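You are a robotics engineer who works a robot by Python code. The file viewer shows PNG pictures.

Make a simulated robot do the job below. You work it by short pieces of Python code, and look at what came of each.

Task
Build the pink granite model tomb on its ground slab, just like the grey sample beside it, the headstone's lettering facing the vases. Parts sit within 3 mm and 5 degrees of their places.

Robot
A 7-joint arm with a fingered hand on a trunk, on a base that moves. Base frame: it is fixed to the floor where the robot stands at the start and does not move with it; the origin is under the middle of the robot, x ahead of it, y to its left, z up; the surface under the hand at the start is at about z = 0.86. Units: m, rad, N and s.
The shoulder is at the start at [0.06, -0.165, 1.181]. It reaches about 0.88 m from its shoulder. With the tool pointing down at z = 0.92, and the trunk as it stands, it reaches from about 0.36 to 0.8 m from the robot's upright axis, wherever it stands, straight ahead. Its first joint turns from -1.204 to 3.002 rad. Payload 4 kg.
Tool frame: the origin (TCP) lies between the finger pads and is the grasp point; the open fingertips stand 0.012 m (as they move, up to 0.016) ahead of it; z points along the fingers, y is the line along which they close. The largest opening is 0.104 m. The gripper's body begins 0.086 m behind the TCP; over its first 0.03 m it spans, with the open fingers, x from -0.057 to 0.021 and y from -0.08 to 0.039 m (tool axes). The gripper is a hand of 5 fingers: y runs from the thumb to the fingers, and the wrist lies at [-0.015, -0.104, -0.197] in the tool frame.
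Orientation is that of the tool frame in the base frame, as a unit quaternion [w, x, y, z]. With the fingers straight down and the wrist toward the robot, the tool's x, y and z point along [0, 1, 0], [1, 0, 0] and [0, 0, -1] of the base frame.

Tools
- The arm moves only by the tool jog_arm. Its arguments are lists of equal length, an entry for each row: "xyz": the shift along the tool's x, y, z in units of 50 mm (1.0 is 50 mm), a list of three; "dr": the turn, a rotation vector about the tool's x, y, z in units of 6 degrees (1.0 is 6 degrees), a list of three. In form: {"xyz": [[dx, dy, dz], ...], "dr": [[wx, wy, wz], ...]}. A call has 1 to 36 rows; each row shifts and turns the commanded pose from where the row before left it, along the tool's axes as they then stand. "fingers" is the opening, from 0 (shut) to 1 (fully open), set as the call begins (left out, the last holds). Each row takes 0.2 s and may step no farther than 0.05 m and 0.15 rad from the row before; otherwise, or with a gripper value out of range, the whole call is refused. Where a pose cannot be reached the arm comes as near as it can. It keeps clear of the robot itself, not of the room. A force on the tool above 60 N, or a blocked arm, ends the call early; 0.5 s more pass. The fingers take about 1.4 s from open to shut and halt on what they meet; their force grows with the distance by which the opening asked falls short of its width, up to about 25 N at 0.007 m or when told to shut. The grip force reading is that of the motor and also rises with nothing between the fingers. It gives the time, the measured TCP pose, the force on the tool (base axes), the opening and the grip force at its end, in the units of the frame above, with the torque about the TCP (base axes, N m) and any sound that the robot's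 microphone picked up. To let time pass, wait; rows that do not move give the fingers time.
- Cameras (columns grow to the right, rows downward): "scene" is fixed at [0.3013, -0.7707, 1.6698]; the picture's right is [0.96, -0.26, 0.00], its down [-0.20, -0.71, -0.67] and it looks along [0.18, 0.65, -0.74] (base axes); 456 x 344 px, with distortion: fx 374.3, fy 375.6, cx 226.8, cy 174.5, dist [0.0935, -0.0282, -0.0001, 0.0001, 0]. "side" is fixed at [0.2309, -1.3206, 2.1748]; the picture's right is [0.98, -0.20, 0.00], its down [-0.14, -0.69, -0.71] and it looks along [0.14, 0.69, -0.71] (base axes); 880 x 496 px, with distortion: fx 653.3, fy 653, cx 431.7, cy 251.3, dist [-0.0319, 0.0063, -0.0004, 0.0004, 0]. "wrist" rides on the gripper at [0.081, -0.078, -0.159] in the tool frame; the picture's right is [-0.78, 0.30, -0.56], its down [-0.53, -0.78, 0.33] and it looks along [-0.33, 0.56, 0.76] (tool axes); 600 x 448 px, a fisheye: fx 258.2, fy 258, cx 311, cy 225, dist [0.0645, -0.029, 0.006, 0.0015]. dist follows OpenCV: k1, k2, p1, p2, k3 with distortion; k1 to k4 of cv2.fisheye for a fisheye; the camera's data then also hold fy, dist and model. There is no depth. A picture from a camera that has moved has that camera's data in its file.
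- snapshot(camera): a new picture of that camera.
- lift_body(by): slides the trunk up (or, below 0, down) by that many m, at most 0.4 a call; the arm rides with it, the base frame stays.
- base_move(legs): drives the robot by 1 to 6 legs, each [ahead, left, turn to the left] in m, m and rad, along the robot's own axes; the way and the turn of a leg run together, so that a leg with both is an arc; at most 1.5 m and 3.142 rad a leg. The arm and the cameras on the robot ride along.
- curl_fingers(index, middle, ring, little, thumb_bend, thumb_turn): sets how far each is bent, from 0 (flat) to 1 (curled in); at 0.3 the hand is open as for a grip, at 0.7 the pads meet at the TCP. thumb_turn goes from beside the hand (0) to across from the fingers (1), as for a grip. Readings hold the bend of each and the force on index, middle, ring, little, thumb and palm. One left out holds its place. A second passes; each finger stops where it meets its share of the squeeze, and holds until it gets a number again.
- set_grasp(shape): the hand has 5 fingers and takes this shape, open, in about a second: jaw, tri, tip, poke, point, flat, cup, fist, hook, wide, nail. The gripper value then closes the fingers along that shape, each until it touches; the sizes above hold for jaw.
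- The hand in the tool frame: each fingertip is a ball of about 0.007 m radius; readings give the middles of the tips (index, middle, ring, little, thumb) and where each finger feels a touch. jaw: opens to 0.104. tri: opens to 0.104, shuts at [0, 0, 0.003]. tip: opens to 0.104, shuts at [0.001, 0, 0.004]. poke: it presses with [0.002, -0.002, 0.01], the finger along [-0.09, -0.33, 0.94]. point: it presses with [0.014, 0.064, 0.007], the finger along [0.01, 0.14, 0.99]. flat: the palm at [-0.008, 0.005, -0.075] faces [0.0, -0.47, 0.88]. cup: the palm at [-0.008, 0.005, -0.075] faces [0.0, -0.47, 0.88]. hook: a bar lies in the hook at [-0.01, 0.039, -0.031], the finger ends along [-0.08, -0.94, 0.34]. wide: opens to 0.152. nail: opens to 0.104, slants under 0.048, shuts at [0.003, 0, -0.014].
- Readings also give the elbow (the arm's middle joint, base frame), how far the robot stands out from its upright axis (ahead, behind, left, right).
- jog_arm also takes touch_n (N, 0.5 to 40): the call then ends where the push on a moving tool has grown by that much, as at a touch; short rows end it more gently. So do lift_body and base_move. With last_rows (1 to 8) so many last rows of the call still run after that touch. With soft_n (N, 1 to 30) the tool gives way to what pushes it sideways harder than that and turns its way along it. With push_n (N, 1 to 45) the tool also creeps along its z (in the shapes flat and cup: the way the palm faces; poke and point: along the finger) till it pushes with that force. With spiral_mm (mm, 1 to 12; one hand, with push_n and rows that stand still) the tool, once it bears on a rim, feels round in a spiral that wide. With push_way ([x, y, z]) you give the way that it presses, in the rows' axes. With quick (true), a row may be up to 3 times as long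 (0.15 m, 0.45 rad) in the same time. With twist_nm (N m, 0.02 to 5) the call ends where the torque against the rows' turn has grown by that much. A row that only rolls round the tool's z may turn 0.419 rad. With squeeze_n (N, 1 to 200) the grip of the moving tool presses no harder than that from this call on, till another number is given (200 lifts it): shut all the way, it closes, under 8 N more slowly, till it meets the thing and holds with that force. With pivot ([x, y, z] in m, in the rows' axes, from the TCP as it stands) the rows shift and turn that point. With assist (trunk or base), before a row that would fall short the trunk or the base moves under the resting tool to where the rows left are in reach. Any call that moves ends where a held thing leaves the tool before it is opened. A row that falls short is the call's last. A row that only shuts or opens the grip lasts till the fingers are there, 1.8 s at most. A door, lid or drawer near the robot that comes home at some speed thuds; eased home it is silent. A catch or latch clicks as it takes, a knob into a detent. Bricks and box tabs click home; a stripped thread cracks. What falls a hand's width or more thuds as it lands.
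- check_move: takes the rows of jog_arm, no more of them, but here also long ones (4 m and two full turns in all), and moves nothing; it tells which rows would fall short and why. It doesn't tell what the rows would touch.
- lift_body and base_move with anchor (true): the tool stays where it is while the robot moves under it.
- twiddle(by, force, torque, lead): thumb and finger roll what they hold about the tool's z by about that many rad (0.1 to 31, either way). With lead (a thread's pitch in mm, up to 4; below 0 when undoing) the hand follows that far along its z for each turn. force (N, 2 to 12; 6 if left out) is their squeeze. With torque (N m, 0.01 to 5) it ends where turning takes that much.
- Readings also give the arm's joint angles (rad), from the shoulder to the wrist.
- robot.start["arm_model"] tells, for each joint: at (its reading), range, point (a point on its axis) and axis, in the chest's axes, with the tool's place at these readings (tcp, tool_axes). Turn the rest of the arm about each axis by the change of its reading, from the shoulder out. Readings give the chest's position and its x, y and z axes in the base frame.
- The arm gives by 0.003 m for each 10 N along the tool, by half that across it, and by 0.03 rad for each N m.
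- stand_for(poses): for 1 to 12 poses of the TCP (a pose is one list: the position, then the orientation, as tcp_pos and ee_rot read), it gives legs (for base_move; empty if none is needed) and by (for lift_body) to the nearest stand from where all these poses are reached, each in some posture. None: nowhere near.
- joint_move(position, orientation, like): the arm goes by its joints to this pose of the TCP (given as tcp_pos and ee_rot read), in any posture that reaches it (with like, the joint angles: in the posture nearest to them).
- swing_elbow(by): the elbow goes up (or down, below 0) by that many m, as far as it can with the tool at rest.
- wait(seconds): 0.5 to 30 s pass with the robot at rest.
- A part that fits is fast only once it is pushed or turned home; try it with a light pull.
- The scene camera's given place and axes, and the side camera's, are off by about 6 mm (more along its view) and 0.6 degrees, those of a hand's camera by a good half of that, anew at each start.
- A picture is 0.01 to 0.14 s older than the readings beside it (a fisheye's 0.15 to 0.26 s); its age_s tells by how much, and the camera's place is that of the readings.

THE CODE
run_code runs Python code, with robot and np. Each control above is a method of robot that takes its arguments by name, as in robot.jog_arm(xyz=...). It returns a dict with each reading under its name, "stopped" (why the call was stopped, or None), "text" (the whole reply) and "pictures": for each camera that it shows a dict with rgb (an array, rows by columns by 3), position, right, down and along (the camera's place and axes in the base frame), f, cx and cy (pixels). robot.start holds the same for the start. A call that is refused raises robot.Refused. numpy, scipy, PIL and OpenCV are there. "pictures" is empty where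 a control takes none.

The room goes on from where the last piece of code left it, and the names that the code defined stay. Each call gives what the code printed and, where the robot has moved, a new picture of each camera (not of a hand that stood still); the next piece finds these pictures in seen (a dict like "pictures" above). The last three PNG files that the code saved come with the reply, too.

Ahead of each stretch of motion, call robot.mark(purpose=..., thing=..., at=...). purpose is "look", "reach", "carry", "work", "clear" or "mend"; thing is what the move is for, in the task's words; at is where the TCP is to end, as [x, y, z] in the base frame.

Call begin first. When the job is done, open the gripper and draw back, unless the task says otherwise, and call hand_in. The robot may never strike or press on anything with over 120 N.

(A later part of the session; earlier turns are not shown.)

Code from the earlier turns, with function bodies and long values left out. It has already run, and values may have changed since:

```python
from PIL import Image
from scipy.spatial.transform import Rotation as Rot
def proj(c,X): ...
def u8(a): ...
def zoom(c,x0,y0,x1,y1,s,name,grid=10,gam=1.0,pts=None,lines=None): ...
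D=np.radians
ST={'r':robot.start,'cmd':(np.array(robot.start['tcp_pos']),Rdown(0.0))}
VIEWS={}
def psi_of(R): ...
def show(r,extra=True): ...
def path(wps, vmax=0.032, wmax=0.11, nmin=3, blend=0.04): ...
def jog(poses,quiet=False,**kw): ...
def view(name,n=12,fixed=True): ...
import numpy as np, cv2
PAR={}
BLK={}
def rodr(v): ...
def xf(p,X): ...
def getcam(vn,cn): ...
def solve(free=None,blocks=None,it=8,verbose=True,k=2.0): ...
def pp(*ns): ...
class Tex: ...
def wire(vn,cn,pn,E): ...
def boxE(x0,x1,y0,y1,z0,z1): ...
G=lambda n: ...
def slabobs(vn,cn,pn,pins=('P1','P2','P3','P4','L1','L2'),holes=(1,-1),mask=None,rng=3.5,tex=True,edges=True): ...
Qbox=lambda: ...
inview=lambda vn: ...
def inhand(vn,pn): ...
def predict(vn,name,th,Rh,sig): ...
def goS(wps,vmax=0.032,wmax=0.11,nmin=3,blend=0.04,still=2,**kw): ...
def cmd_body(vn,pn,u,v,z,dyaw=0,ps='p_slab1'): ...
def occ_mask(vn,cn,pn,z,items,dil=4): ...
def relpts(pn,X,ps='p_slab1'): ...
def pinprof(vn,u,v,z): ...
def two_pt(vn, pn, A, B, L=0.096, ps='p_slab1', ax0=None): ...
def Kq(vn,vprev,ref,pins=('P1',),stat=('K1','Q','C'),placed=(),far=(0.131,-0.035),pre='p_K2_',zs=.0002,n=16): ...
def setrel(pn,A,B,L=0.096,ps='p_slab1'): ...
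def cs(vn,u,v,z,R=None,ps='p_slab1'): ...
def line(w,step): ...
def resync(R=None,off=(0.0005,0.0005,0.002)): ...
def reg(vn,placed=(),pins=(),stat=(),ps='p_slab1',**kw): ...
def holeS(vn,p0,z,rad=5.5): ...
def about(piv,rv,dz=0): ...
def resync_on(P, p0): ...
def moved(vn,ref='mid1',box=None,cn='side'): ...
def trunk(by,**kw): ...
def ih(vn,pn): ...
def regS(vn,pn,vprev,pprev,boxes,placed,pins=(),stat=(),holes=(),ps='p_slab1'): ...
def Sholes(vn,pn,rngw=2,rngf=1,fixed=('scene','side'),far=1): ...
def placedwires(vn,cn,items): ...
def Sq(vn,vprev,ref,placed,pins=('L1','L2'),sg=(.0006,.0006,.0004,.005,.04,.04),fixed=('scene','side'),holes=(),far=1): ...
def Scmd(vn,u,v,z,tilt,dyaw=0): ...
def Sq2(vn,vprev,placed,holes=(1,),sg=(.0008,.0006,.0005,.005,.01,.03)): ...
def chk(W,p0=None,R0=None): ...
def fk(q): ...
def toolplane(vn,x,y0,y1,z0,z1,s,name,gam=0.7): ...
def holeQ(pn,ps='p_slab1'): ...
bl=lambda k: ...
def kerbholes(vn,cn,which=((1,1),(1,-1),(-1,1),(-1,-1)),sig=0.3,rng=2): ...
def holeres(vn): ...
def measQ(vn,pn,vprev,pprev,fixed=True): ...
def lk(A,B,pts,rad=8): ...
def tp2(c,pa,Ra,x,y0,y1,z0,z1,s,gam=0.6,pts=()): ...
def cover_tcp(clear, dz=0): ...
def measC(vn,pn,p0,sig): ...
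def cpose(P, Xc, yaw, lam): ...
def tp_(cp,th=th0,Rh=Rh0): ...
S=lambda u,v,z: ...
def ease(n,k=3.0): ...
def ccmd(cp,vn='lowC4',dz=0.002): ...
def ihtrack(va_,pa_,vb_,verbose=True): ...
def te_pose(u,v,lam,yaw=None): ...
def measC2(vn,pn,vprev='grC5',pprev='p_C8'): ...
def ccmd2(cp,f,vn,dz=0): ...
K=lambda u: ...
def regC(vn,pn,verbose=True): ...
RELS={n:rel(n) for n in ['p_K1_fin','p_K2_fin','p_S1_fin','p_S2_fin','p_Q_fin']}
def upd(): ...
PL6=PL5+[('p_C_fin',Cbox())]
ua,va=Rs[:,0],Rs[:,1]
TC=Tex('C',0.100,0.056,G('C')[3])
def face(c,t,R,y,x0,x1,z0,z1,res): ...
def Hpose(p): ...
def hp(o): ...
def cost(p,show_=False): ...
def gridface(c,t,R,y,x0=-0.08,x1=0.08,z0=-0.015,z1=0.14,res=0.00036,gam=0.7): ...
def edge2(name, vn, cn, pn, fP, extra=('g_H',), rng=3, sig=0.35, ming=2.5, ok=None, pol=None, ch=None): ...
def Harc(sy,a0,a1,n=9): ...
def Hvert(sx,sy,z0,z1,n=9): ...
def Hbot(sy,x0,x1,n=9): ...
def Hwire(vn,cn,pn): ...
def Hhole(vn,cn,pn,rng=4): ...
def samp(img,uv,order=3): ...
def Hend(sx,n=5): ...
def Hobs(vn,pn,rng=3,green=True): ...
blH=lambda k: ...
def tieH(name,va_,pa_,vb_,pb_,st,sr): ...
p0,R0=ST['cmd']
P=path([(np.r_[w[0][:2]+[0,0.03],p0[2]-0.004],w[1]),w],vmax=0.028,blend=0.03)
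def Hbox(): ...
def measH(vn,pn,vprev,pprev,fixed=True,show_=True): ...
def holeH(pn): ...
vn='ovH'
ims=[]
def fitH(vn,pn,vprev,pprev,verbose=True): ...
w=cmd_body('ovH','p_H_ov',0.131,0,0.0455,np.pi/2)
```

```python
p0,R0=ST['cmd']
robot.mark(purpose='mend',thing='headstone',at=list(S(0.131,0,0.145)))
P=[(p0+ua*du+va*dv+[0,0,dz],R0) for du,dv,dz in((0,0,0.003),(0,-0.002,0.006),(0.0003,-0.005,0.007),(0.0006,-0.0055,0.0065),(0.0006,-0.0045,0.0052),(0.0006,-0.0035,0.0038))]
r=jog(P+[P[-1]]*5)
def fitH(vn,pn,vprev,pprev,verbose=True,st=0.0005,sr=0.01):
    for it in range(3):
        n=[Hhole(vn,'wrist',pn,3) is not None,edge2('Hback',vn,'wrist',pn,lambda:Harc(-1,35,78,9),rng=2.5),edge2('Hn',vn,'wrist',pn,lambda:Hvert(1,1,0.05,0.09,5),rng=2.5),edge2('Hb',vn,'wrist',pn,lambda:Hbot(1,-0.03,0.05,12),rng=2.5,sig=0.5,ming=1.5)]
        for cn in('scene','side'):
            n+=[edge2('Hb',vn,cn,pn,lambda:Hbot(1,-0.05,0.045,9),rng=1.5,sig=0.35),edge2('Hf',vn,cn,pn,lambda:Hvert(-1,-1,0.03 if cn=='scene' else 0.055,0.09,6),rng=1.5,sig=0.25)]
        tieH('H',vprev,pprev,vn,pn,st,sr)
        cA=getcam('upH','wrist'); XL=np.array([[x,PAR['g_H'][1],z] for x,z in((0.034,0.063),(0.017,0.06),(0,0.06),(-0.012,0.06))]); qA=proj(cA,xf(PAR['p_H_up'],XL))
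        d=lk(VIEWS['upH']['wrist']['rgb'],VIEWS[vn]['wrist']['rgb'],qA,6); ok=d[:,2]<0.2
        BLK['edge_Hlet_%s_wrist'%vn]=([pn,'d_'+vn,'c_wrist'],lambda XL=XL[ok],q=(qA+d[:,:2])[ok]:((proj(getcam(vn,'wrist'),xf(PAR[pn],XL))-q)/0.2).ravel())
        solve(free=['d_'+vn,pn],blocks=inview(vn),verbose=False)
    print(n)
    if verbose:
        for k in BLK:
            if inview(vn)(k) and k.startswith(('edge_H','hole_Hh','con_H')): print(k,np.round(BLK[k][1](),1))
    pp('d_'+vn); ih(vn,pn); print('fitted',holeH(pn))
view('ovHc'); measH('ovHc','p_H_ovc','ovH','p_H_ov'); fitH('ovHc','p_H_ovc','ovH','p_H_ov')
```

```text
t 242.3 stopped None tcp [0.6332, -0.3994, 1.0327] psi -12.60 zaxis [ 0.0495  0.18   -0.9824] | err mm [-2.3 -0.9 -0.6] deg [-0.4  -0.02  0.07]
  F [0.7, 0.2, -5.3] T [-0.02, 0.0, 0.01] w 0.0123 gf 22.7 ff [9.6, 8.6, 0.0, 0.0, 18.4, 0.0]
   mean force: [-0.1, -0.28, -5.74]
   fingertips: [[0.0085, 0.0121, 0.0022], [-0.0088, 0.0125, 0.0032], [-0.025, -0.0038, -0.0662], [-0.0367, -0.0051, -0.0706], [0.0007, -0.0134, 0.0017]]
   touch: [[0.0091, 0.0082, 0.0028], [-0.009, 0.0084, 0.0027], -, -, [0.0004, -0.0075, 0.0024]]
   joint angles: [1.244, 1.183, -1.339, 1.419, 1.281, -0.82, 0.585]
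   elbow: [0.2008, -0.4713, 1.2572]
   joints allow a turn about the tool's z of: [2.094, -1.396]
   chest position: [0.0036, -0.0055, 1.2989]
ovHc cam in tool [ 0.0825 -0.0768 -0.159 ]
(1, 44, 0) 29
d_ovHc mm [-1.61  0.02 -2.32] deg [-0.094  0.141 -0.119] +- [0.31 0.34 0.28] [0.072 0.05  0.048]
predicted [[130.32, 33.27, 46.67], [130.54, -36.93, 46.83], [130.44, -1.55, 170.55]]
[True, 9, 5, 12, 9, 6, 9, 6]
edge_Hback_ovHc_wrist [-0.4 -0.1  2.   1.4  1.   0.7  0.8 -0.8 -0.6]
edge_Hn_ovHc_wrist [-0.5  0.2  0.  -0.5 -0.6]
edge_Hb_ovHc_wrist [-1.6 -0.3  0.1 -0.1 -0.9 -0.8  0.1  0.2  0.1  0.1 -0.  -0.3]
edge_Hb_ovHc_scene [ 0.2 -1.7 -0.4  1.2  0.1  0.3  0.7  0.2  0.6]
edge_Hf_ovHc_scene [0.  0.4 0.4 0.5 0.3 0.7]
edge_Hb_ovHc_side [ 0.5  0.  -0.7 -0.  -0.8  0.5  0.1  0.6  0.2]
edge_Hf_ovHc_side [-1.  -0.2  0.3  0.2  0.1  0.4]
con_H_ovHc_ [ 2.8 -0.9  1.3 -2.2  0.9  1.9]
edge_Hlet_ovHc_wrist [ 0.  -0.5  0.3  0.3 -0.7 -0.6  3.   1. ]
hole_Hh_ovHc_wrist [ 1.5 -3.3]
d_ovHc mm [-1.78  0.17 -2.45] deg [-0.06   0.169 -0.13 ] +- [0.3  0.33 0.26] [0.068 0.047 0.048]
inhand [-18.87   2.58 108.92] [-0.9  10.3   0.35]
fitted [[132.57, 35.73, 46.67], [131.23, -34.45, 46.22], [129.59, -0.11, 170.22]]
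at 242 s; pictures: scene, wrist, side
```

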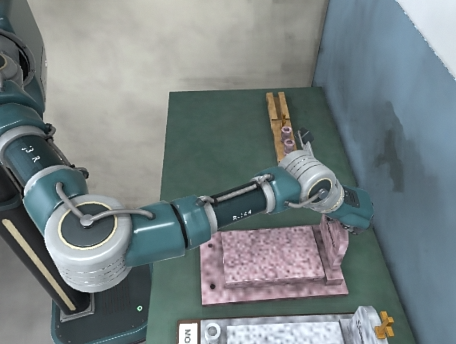

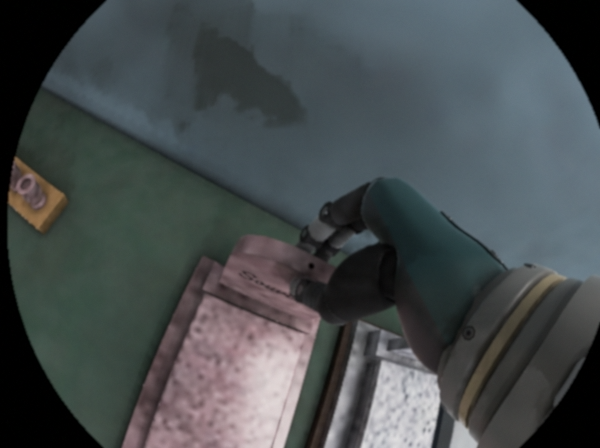

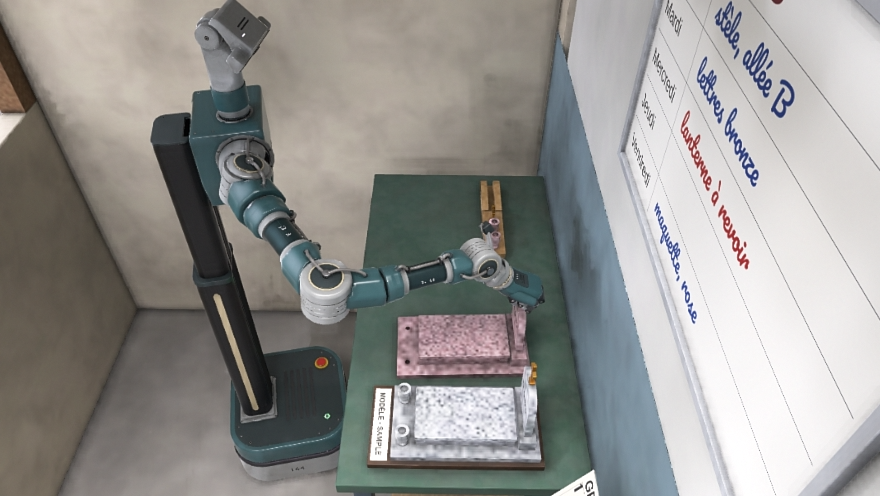

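```python
robot.mark(purpose='carry',thing='headstone',at=list(S(0.131,0,0.137)))
r=trunk(-0.0175,touch_n=4.0)
r=robot.wait(seconds=0.5); ST['r']=r; show(r)
view('dnH'); measH('dnH','p_H_dn','ovHc','p_H_ovc'); fitH('dnH','p_H_dn','ovHc','p_H_ovc',sr=0.02)
vn='dnH'; ims=[]
for cn in('scene','side'):
    c=getcam(vn,cn); q=proj(c,xf(PAR['p_H_dn'],np.array([[0,0,0.03]])))[0]; ims.append(zoom(c,q[0]-30,q[1]-50,q[0]+30,q[1]+50,9,None,gam=0.8)[:890,:535])
Image.fromarray(np.hstack(ims)).save('b.png')
```

```text
t 244.2 stopped the force on the tool changed by as much as was asked; the commanded pose is now the measured one tcp [0.6347, -0.3972, 1.0187] psi -12.60 zaxis [ 0.0495  0.18   -0.9824] | err mm [-0.8  1.3 -0.6] deg [-0.4  -0.02  0.07]
  F [-0.5, -0.5, -3.1] T [-0.03, 0.01, -0.01] w 0.0123 gf 23.0 ff [9.9, 8.8, 0.0, 0.0, 18.8, 0.0]
   fingertips: [[0.0085, 0.0121, 0.0022], [-0.0088, 0.0125, 0.0032], [-0.025, -0.0038, -0.0662], [-0.0367, -0.0051, -0.0706], [0.0007, -0.0134, 0.0017]]
   touch: [[0.0092, 0.0075, 0.0025], [-0.0094, 0.0078, 0.0038], -, -, [0.0001, -0.008, 0.0021]]
   joint angles: [1.264, 1.18, -1.36, 1.412, 1.29, -0.819, 0.583]
   elbow: [0.2034, -0.4719, 1.244]
   chest position: [0.0039, -0.004, 1.2838]
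   stopped: the force on the tool changed by as much as was asked; the commanded pose is now the measured one
t 244.7 stopped None tcp [0.6344, -0.3971, 1.0187] psi -12.60 zaxis [ 0.0495  0.18   -0.9824] | err mm [-1.1  1.4 -0.6] deg [-0.4  -0.02  0.07]
  F [-0.3, 1.3, -3.5] T [-0.02, 0.01, -0.02] w 0.0123 gf 23.7 ff [9.9, 8.9, 0.0, 0.1, 18.9, 0.1]
   mean force: [-0.19, 0.09, -2.73]
   fingertips: [[0.0085, 0.0121, 0.0022], [-0.0088, 0.0125, 0.0032], [-0.025, -0.0038, -0.0662], [-0.0367, -0.0051, -0.0706], [0.0007, -0.0134, 0.0017]]
   touch: [[0.0092, 0.0082, 0.0032], [-0.0086, 0.008, 0.0023], -, -, [0.0001, -0.0075, 0.0025]]
   joint angles: [1.264, 1.18, -1.36, 1.412, 1.288, -0.817, 0.583]
   elbow: [0.2034, -0.4719, 1.244]
   chest position: [0.0038, -0.004, 1.2838]
dnH cam in tool [ 0.0806 -0.078  -0.1592]
(0, 43, 0) 27
d_dnH mm [-1.26 -1.29 -1.29] deg [ 0.038  0.125 -0.058] +- [0.29 0.33 0.27] [0.072 0.051 0.048]
predicted [[133.54, 36.23, 32.27], [132.19, -33.96, 31.83], [130.75, 0.41, 155.83]]
[True, 9, 5, 6, 7, 6, 9, 6]
edge_Hback_dnH_wrist [-0.7  0.7  1.2  1.7  1.1  1.   1.6 -0.8 -0.1]
edge_Hn_dnH_wrist [-0.4  0.3 -0.7 -0.6 -0.6]
edge_Hb_dnH_wrist [-3.7 -3.4  0.2  0.4  0.2  0.1]
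edge_Hb_dnH_scene [ 0.4 -1.5  0.3 -2.2  0.5  0.4  0.9]
edge_Hf_dnH_scene [-0.3  0.5  0.8 -0.1  0.6  0.2]
edge_Hb_dnH_side [-2.7 -0.7 -0.  -1.1  0.2 -0.   0.4  0.6 -0.1]
edge_Hf_dnH_side [ 0.6 -0.2 -0.3  0.1 -0.1  0.2]
con_H_dnH_ [-0.1 -0.5 -0.4  0.5 -0.5 -0.2]
edge_Hlet_dnH_wrist [ 0.9 -1.1  0.  -0.4 -1.6 -0.9  2.3  1.3]
hole_Hh_dnH_wrist [ 0.5 -1.6]
d_dnH mm [-1.37 -1.21 -1.4 ] deg [ 0.063  0.145 -0.069] +- [0.28 0.32 0.25] [0.069 0.049 0.048]
inhand [-19.97   1.36 108.52] [-1.24 10.86 -0.25]
fitted [[132.07, 35.15, 32.15], [131.13, -35.04, 32.43], [130.63, 0.56, 156.08]]
at 245 s; pictures: scene, wrist, side, b.png
```

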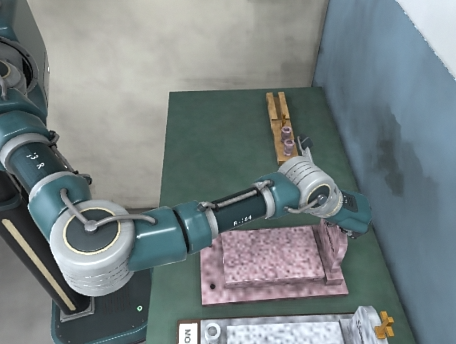

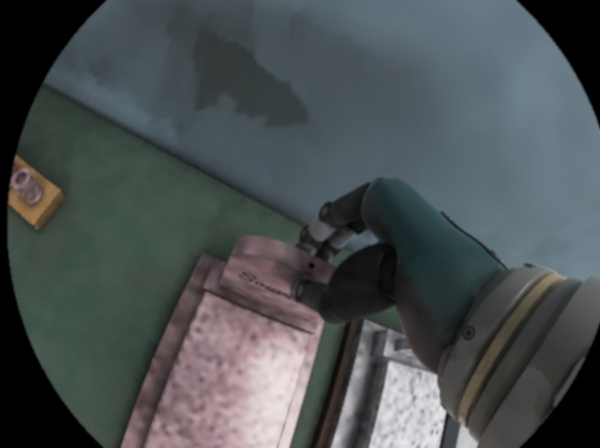

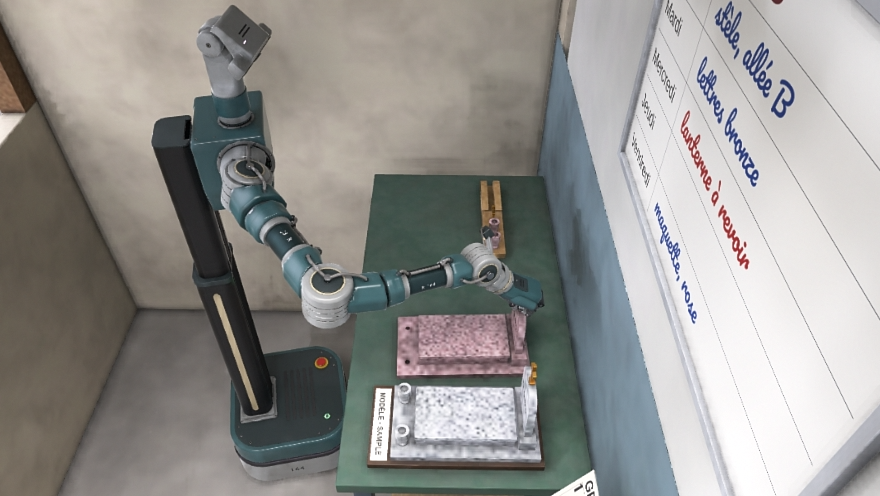

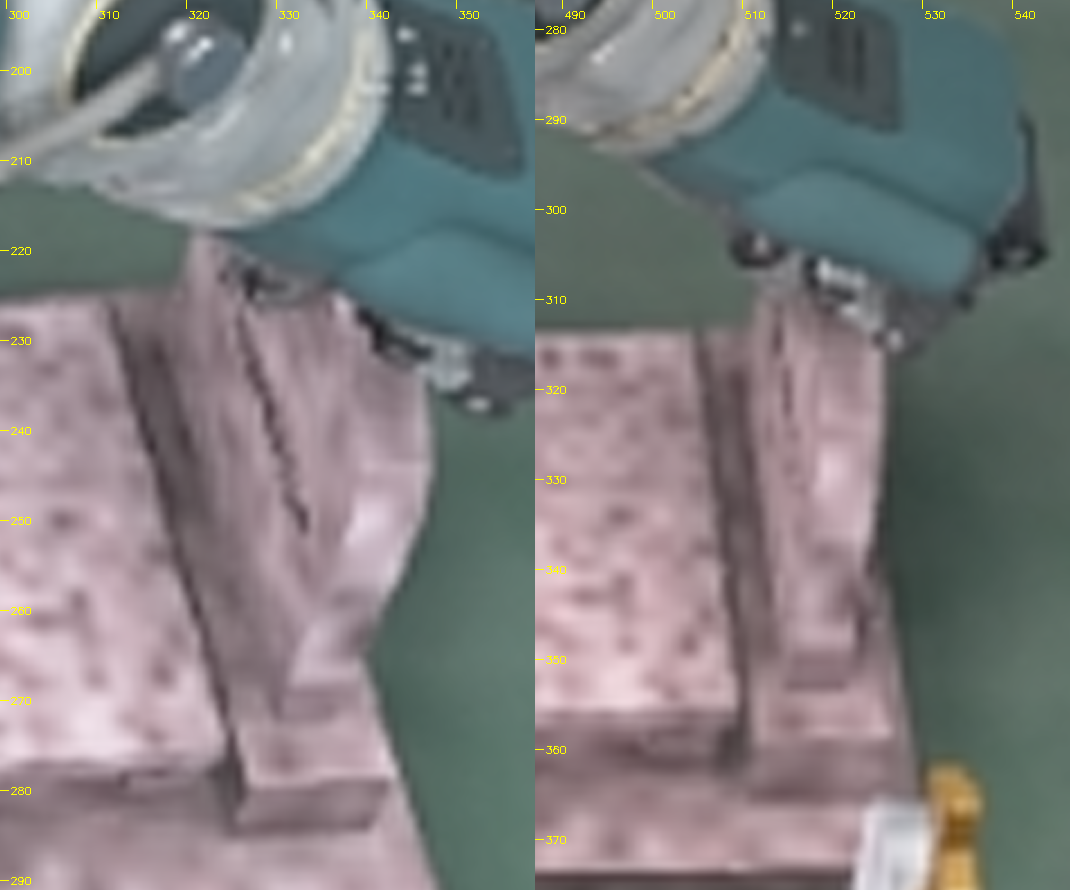

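```python
r=trunk(-0.003,touch_n=6.0)
r=robot.wait(seconds=0.5); ST['r']=r; show(r)
view('dnH2'); measH('dnH2','p_H_dn2','dnH','p_H_dn'); fitH('dnH2','p_H_dn2','dnH','p_H_dn',sr=0.02,verbose=False)
```

```text
t 245.3 stopped None tcp [0.6338, -0.3986, 1.0189] psi -12.61 zaxis [ 0.0511  0.1813 -0.9821] | err mm [-1.7 -0.1  2.6] deg [-0.33 -0.11  0.06]
  F [0.4, -1.1, 0.4] T [-0.03, 0.04, -0.02] w 0.0121 gf 23.4 ff [10.0, 9.2, 0.0, 0.0, 19.1, 0.0]
   fingertips: [[0.0085, 0.0121, 0.0022], [-0.0088, 0.0125, 0.0032], [-0.025, -0.0038, -0.0662], [-0.0367, -0.0051, -0.0706], [0.0007, -0.0134, 0.0017]]
   touch: [[0.009, 0.0085, 0.0035], [-0.0086, 0.0081, 0.003], -, -, [0.0, -0.0086, 0.0014]]
   joint angles: [1.26, 1.182, -1.36, 1.412, 1.288, -0.813, 0.585]
   elbow: [0.2034, -0.4719, 1.244]
   chest position: [0.0037, -0.0045, 1.2848]
t 245.9 stopped None tcp [0.6338, -0.3986, 1.0188] psi -12.61 zaxis [ 0.0511  0.1813 -0.9821] | err mm [-1.7 -0.1  2.5] deg [-0.33 -0.11  0.06]
  F [-0.8, -0.1, 0.6] T [0.02, 0.0, 0.0] w 0.0121 gf 23.6 ff [10.2, 9.2, 0.0, 0.1, 19.3, 0.0]
   mean force: [0.16, -0.15, 1.18]
   fingertips: [[0.0085, 0.0121, 0.0022], [-0.0088, 0.0125, 0.0032], [-0.025, -0.0038, -0.0662], [-0.0367, -0.0051, -0.0706], [0.0007, -0.0134, 0.0017]]
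   touch: [[0.0094, 0.0076, 0.0028], [-0.0083, 0.0081, 0.0028], -, -, [0.0001, -0.0089, 0.0023]]
   joint angles: [1.262, 1.18, -1.36, 1.41, 1.29, -0.815, 0.583]
   elbow: [0.2034, -0.4719, 1.244]
   chest position: [0.0036, -0.0044, 1.2847]
dnH2 cam in tool [ 0.0823 -0.0781 -0.1585]
(0, 43, 0) 27
d_dnH2 mm [-1.2  -1.28 -1.3 ] deg [ 0.064  0.11  -0.036] +- [0.29 0.33 0.27] [0.073 0.051 0.048]
predicted [[131.99, 35.21, 31.93], [131.02, -34.98, 32.13], [130.42, 0.49, 155.82]]
[True, 9, 5, 5, 7, 6, 9, 6]
d_dnH2 mm [-1.31 -1.22 -1.41] deg [ 0.087  0.13  -0.047] +- [0.28 0.32 0.26] [0.07  0.049 0.048]
inhand [-20.08   1.44 108.27] [-1.15 10.91 -0.19]
fitted [[132.1, 35.08, 32.17], [131.04, -35.11, 32.46], [130.34, 0.52, 156.11]]
at 246 s; pictures: scene, wrist, side
```

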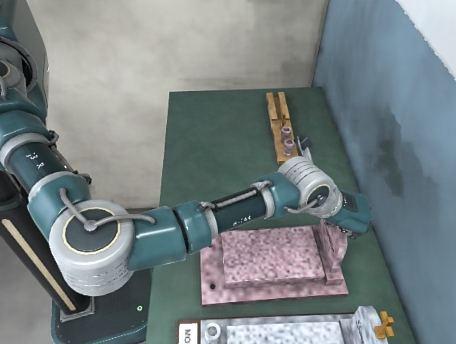

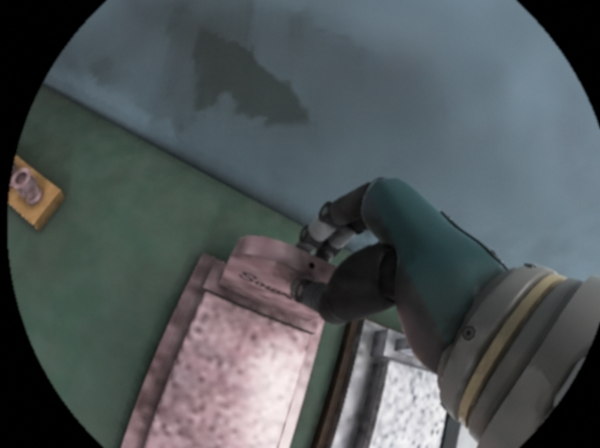

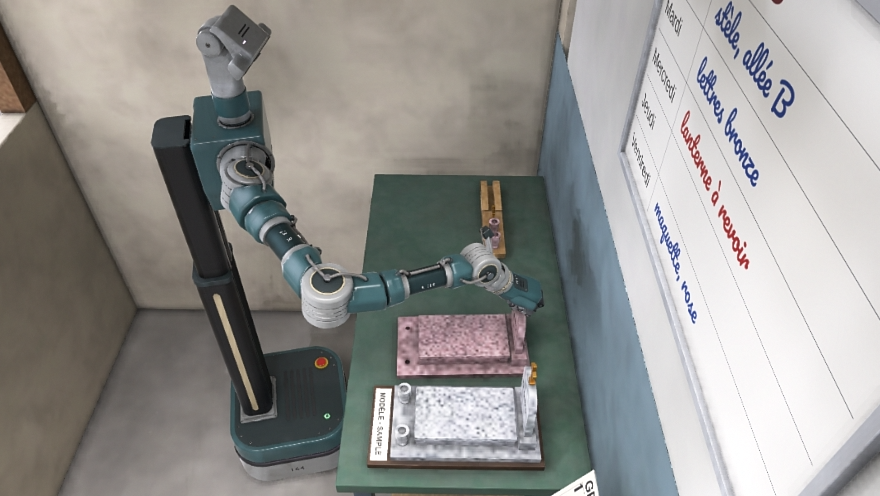

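```python
robot.mark(purpose='work',thing='headstone',at=list(S(0.131,0,0.137)))
p0,R0=ST['cmd']
P=[(p0+[0,0,-z],R0) for z in(0.0015,0.003)]
r=jog(P+[P[-1]]*3)
view('dnH3'); measH('dnH3','p_H_dn3','dnH2','p_H_dn2'); fitH('dnH3','p_H_dn3','dnH2','p_H_dn2',sr=0.02,st=0.001,verbose=False)
```

```text
t 247.0 stopped None tcp [0.6351, -0.3982, 1.0172] psi -12.64 zaxis [ 0.057   0.1834 -0.9814] | err mm [-0.4  0.3  3.9] deg [-0.21 -0.45  0.03]
  F [1.1, -1.4, 6.8] T [-0.01, 0.05, 0.04] w 0.0141 gf 24.7 ff [11.7, 11.3, 0.0, 0.0, 22.5, 0.0]
   mean force: [0.18, -0.77, 7.36]
   fingertips: [[0.0078, 0.012, 0.0041], [-0.0092, 0.0123, 0.0034], [-0.025, -0.0038, -0.0662], [-0.0367, -0.0051, -0.0706], [-0.0003, -0.012, 0.002]]
   touch: [[0.0083, 0.0083, 0.0024], [-0.009, 0.0077, 0.0041], -, -, [0.0002, -0.0082, 0.002]]
   joint angles: [1.257, 1.178, -1.358, 1.407, 1.288, -0.806, 0.581]
   elbow: [0.2018, -0.4731, 1.243]
   joints allow a turn about the tool's z of: [2.094, -1.396]
   chest position: [0.0023, -0.0048, 1.284]
dnH3 cam in tool [ 0.0828 -0.0791 -0.1599]
(0, 41, 0) 27
d_dnH3 mm [-1.12 -0.72 -0.88] deg [ 0.031  0.013 -0.068] +- [0.3  0.33 0.27] [0.073 0.051 0.05 ]
predicted [[132.93, 35.36, 31.63], [131.87, -34.83, 31.82], [130.48, 0.62, 155.51]]
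[True, 9, 5, 5, 6, 6, 9, 6]
d_dnH3 mm [-1.2  -0.72 -0.9 ] deg [ 0.036  0.021 -0.08 ] +- [0.29 0.32 0.26] [0.07  0.049 0.049]
inhand [-20.24   0.68 107.94] [-1.27 10.96 -0.86]
fitted [[132.08, 35.18, 31.88], [131.18, -35.01, 32.15], [131.12, 0.56, 155.81]]
at 247 s; pictures: scene, wrist, side
```

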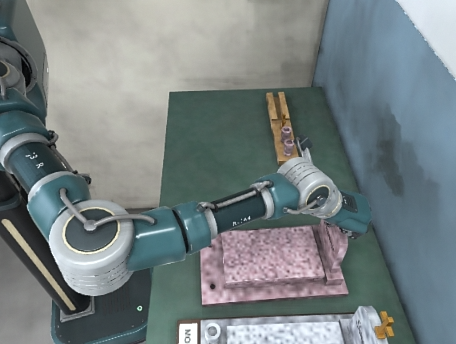

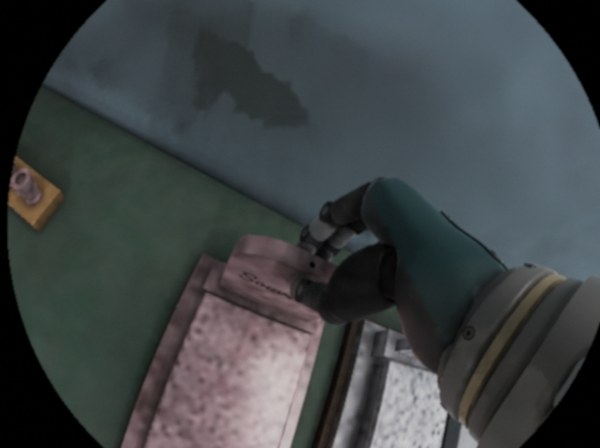

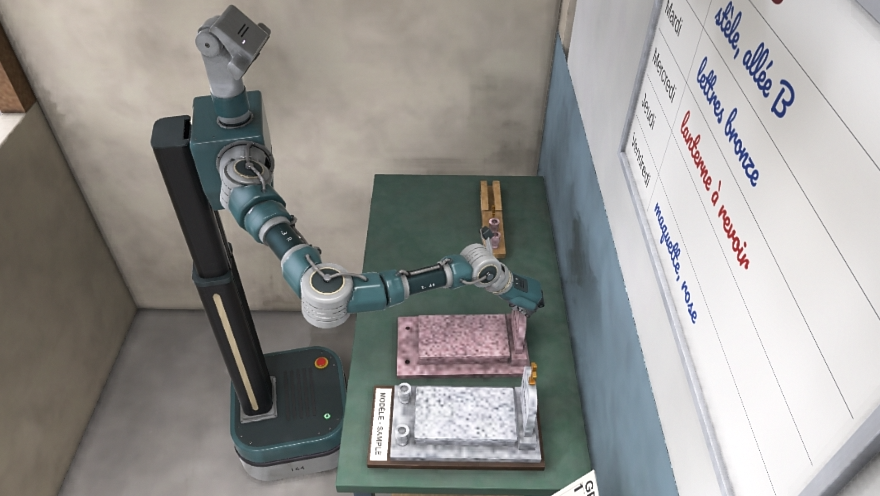

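```python
RELS['p_H_fin']=np.array([0.1312,0.0002,0.0317,0,0,np.pi/2]); upd()
ims=[]
for vn_ in ['hovC','lowC4','upH','grH']:
    c=getcam(vn_,'wrist'); q=proj(c,np.array([[0.70,0.05,0.915]]))[0]; ims.append(zoom(c,q[0]-35,q[1]-35,q[0]+35,q[1]+35,7,None,grid=10,gam=0.7)[:486,:486])
Image.fromarray(np.vstack([np.hstack(ims[:2]),np.hstack(ims[2:])])).save('a.png')
tX=np.array([0.700,0.052,0.8614]); RX=rodr([0,0,D(76.2)])
def gridface(c,t,R,y,x0=-0.08,x1=0.08,z0=-0.015,z1=0.14,res=0.00036,gam=0.7,step=10):
    im,_=face(c,t,R,y,x0,x1,z0,z1,res); im=u8(255*(np.clip(im,0,255)/255)**gam).copy()
    for x in np.arange(np.ceil(x0*1000/step)*step,x1*1000,step):
        X=int((x1-x/1000)/res); cv2.line(im,(X,0),(X,8),(255,255,0),1); cv2.line(im,(X,im.shape[0]-8),(X,im.shape[0]),(255,255,0),1); cv2.putText(im,'%d'%x,(X-8,20),0,0.35,(255,255,0),1)
    for z in np.arange(np.ceil(z0*1000/step)*step,z1*1000,step):
        Y=int((z1-z/1000)/res); cv2.line(im,(0,Y),(8,Y),(255,255,0),1); cv2.putText(im,'%d'%z,(10,Y+3),0,0.35,(255,255,0),1)
    return im
Image.fromarray(np.hstack([gridface(getcam(v,'wrist'),tX,RX,0.0,-0.035,0.035,0.0,0.1,0.0002) for v in ['hovC','lowC','lowC4','hovK1']])).save('b.png')
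a=zoom(getcam('offC','scene'),270,105,300,165,12,None,gam=0.8); b=zoom(getcam('offC','side'),480,198,510,258,12,None,gam=0.8)
Image.fromarray(np.hstack([a,b])).save('c.png')
```

```text
at 247 s; pictures: a.png, b.png, c.png
```

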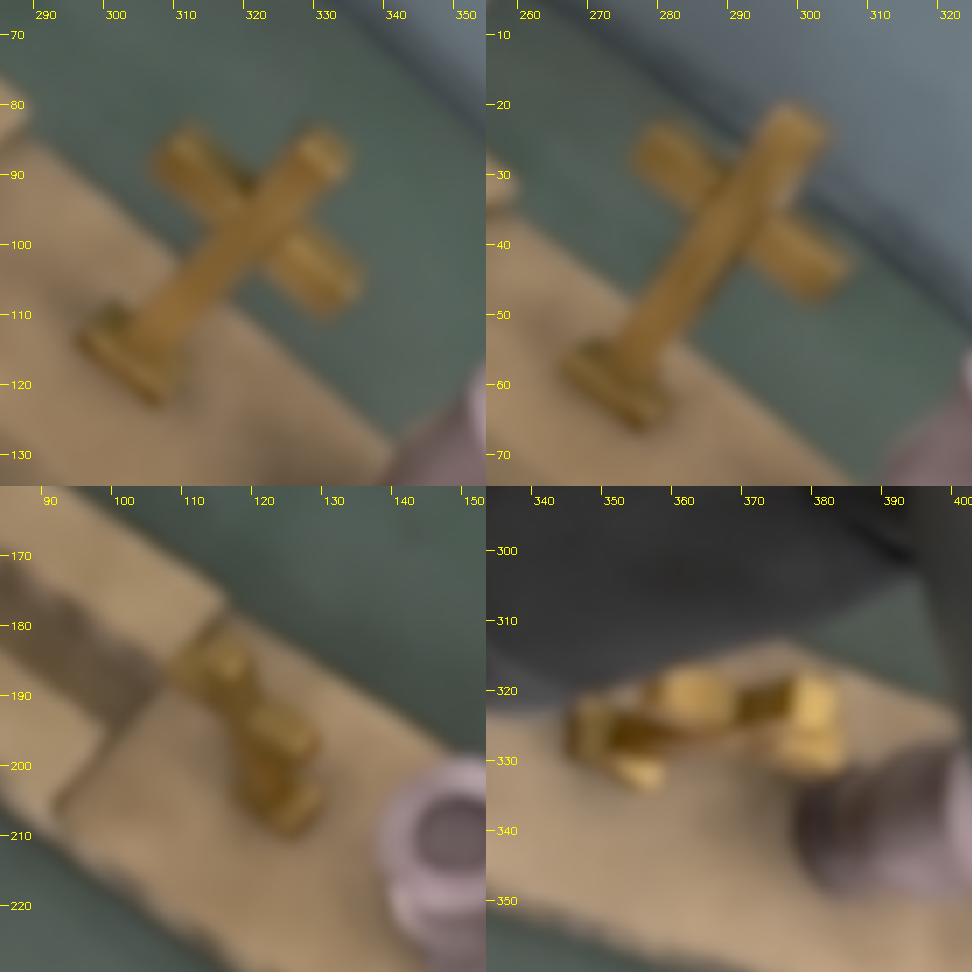

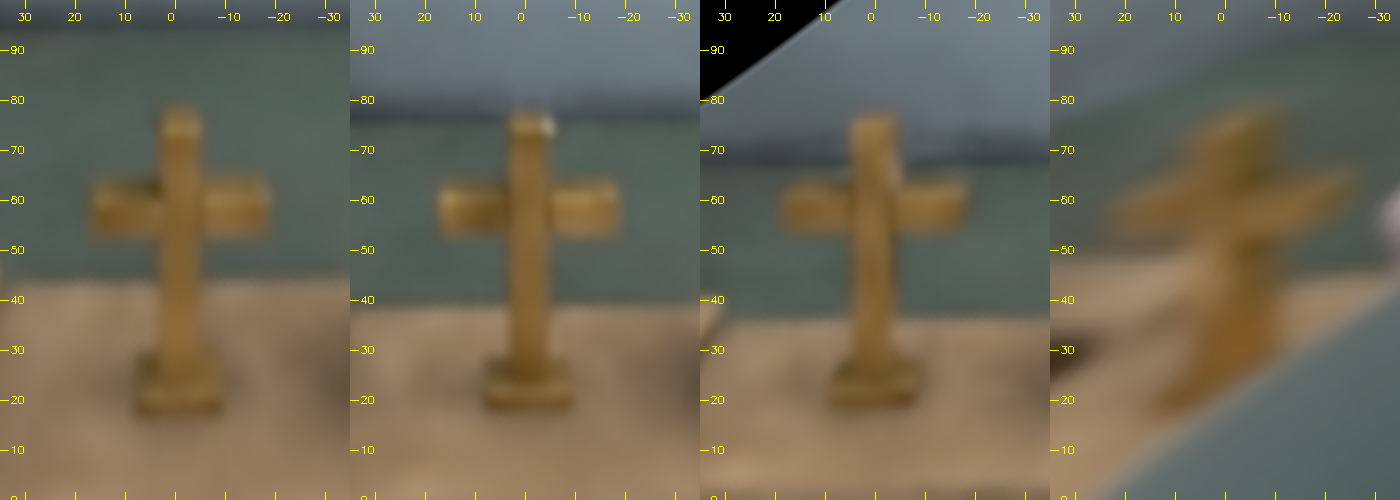

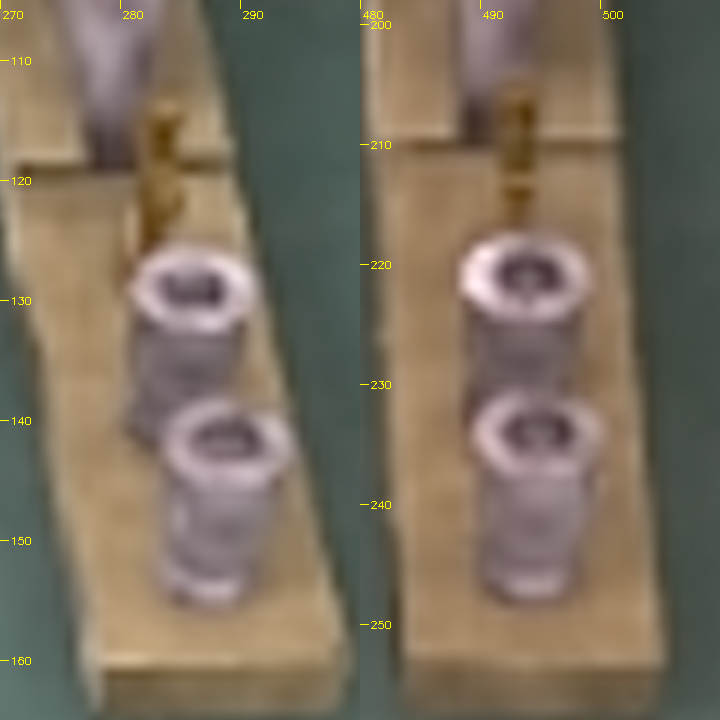

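```python
from scipy.optimize import least_squares
GX=dict(sw=0.004,st=0.0035,aw=0.018,az=0.037,ah=0.004,top=0.054,fw=0.009,ft=0.005,fh=0.004,pr=0.0019,pl=0.010)
def Xboxes(g,peg=False):
    B=[(-g['sw'],g['sw'],-g['st'],g['st'],g['fh'],g['top']),(-g['aw'],g['aw'],-g['st'],g['st'],g['az']-g['ah'],g['az']+g['ah']),(-g['fw'],g['fw'],-g['ft'],g['ft'],0,g['fh'])]
    H=[np.array([[x,y,z] for x in b[:2] for y in b[2:4] for z in b[4:]]) for b in B]
    if peg:
        a=np.linspace(0,2*np.pi,12,endpoint=False); H.append(np.array([[g['pr']*np.cos(t),g['pr']*np.sin(t),z] for t in a for z in(0,-g['pl'])]))
    return H
def softsil(c,p,hulls,box,blur):
    x0,y0,w,h=box; XX,YY=np.meshgrid(np.arange(x0,x0+w,0.5),np.arange(y0,y0+h,0.5)); out=np.zeros(XX.shape)
    for Hh in hulls:
        q=proj(c,xf(p,Hh)); hl=q[cv2.convexHull(q.astype(np.float32),returnPoints=False)[:,0]]; ctr=hl.mean(0); d=np.full(XX.shape,1e9)
        for i in range(len(hl)):
            e=hl[(i+1)%len(hl)]-hl[i]; n=np.array([-e[1],e[0]])/(np.linalg.norm(e)+1e-9); n=n*np.sign((ctr-hl[i])@n); d=np.minimum(d,(XX-hl[i][0])*n[0]+(YY-hl[i][1])*n[1])
        out=np.maximum(out,np.clip(0.5+d/0.5,0,1))
    return cv2.GaussianBlur(out,(0,0),blur*2)[::2,::2]
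def orng(img): 
    f=img.astype(float); return (f[...,0]-f[...,2])/(f.sum(-1)+30)
def silprep(c,p,hulls,feat,pad=7,grow=3,bad=None):
    q=proj(c,xf(p,np.vstack(hulls))); x0,y0=np.maximum(np.floor(q.min(0))-pad,0).astype(int); x1,y1=np.minimum(np.ceil(q.max(0))+pad,c['rgb'].shape[1::-1]).astype(int); box=(x0,y0,x1-x0,y1-y0)
    I=feat(c['rgb'][y0:y1,x0:x1]); a=softsil(c,p,hulls,box,0.3); m=cv2.dilate((a>0.1).astype(np.uint8),np.ones((2*grow+1,2*grow+1)))
    Bg=cv2.inpaint(((I+1)*100).astype(np.float32),m,3,cv2.INPAINT_NS)/100-1; core=a>0.97
    F=np.percentile(I[core],60) if core.sum()>3 else I.max(); wgt=cv2.dilate(m,np.ones((3,3))).astype(float)
    if bad is not None: wgt*=~bad[y0:y1,x0:x1]
    return box,I,Bg,F,wgt
pX=np.array([0.6998,0.0515,0.8814,0,0,D(76.2)])
vX=['hovC','lowC','lowC3','relC','lowC4','grC5','upH','hovQ2']
keys=['sw','st','aw','az','top','fw','ft']
for it in range(2):
    cams=[getcam(v,'wrist') for v in vX]; prep=[silprep(c,pX,Xboxes(GX),orng) for c in cams]
    def f(z):
        g=dict(GX); g.update({k:z[4+i]/1000 for i,k in enumerate(keys)}); p=np.r_[z[:3]/1000,0,0,D(z[3])]; o=[]
        for j,(c,(box,I,Bg,F,wgt)) in enumerate(zip(cams,prep)):
            sh=z[4+len(keys)+2*j:][:2]; a=softsil(c,p,Xboxes(g),(box[0]+sh[0],box[1]+sh[1],box[2],box[3]),1.1)[:box[3],:box[2]]; o.append(((a*F+(1-a)*Bg-I)*wgt).ravel()/0.06); o.append(sh/0.25)
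        return np.concatenate(o)
    z0=np.r_[pX[:3]*1000,np.degrees(pX[5]),[GX[k]*1000 for k in keys],np.zeros(2*len(vX))]
    o=least_squares(f,z0,diff_step=None,jac=lambda z:np.stack([(f(z+e*0.1)-f(z-e*0.1))/0.2 for e in np.eye(len(z))],1),max_nfev=12)
    z=o.x; pX=np.r_[z[:3]/1000,0,0,D(z[3])]; GX.update({k:z[4+i]/1000 for i,k in enumerate(keys)}); print(z.round(2),o.cost)
def Xwire(c,p,peg=False):
    L=[]
    for Hh in Xboxes(GX,peg):
        q=proj(c,xf(p,Hh)); hl=q[cv2.convexHull(q.astype(np.float32),returnPoints=False)[:,0]]; L.append(np.vstack([hl,hl[:1]]))
    return L
ims=[]
for vn_ in ['hovC','lowC4','upH','grH']:
    c=getcam(vn_,'wrist'); q=proj(c,np.array([[0.70,0.05,0.915]]))[0]; ims.append(zoom(c,q[0]-35,q[1]-35,q[0]+35,q[1]+35,7,None,grid=10,gam=0.7,lines=Xwire(c,pX))[:486,:486])
Image.fromarray(np.vstack([np.hstack(ims[:2]),np.hstack(ims[2:])])).save('a.png')
```

```text
[ 7.0148e+02  5.1300e+01  8.8173e+02  7.7830e+01  4.0200e+00  2.6600e+00
  1.7780e+01  3.7750e+01  5.5160e+01  8.0600e+00  5.4100e+00 -2.0000e-01
 -4.1000e-01  7.0000e-02 -3.8000e-01 -2.0000e-01 -1.5000e-01 -6.0000e-02
 -2.4000e-01  6.0000e-01  5.9000e-01 -1.8000e-01  2.2000e-01 -5.4000e-01
  4.7000e-01  3.6000e-01  3.5000e-01] 905.7469372542305
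[ 7.0162e+02  5.1290e+01  8.8175e+02  7.7990e+01  4.0500e+00  2.7800e+00
  1.7770e+01  3.7670e+01  5.5120e+01  8.0400e+00  5.5200e+00 -9.0000e-02
 -6.1000e-01  5.0000e-02 -4.2000e-01 -1.9000e-01 -1.1000e-01 -3.0000e-02
 -2.6000e-01  5.8000e-01  6.3000e-01 -2.0000e-01  2.8000e-01 -5.0000e-01
  5.4000e-01  3.8000e-01  3.7000e-01] 814.8591362419756
at 247 s; pictures: a.png
```

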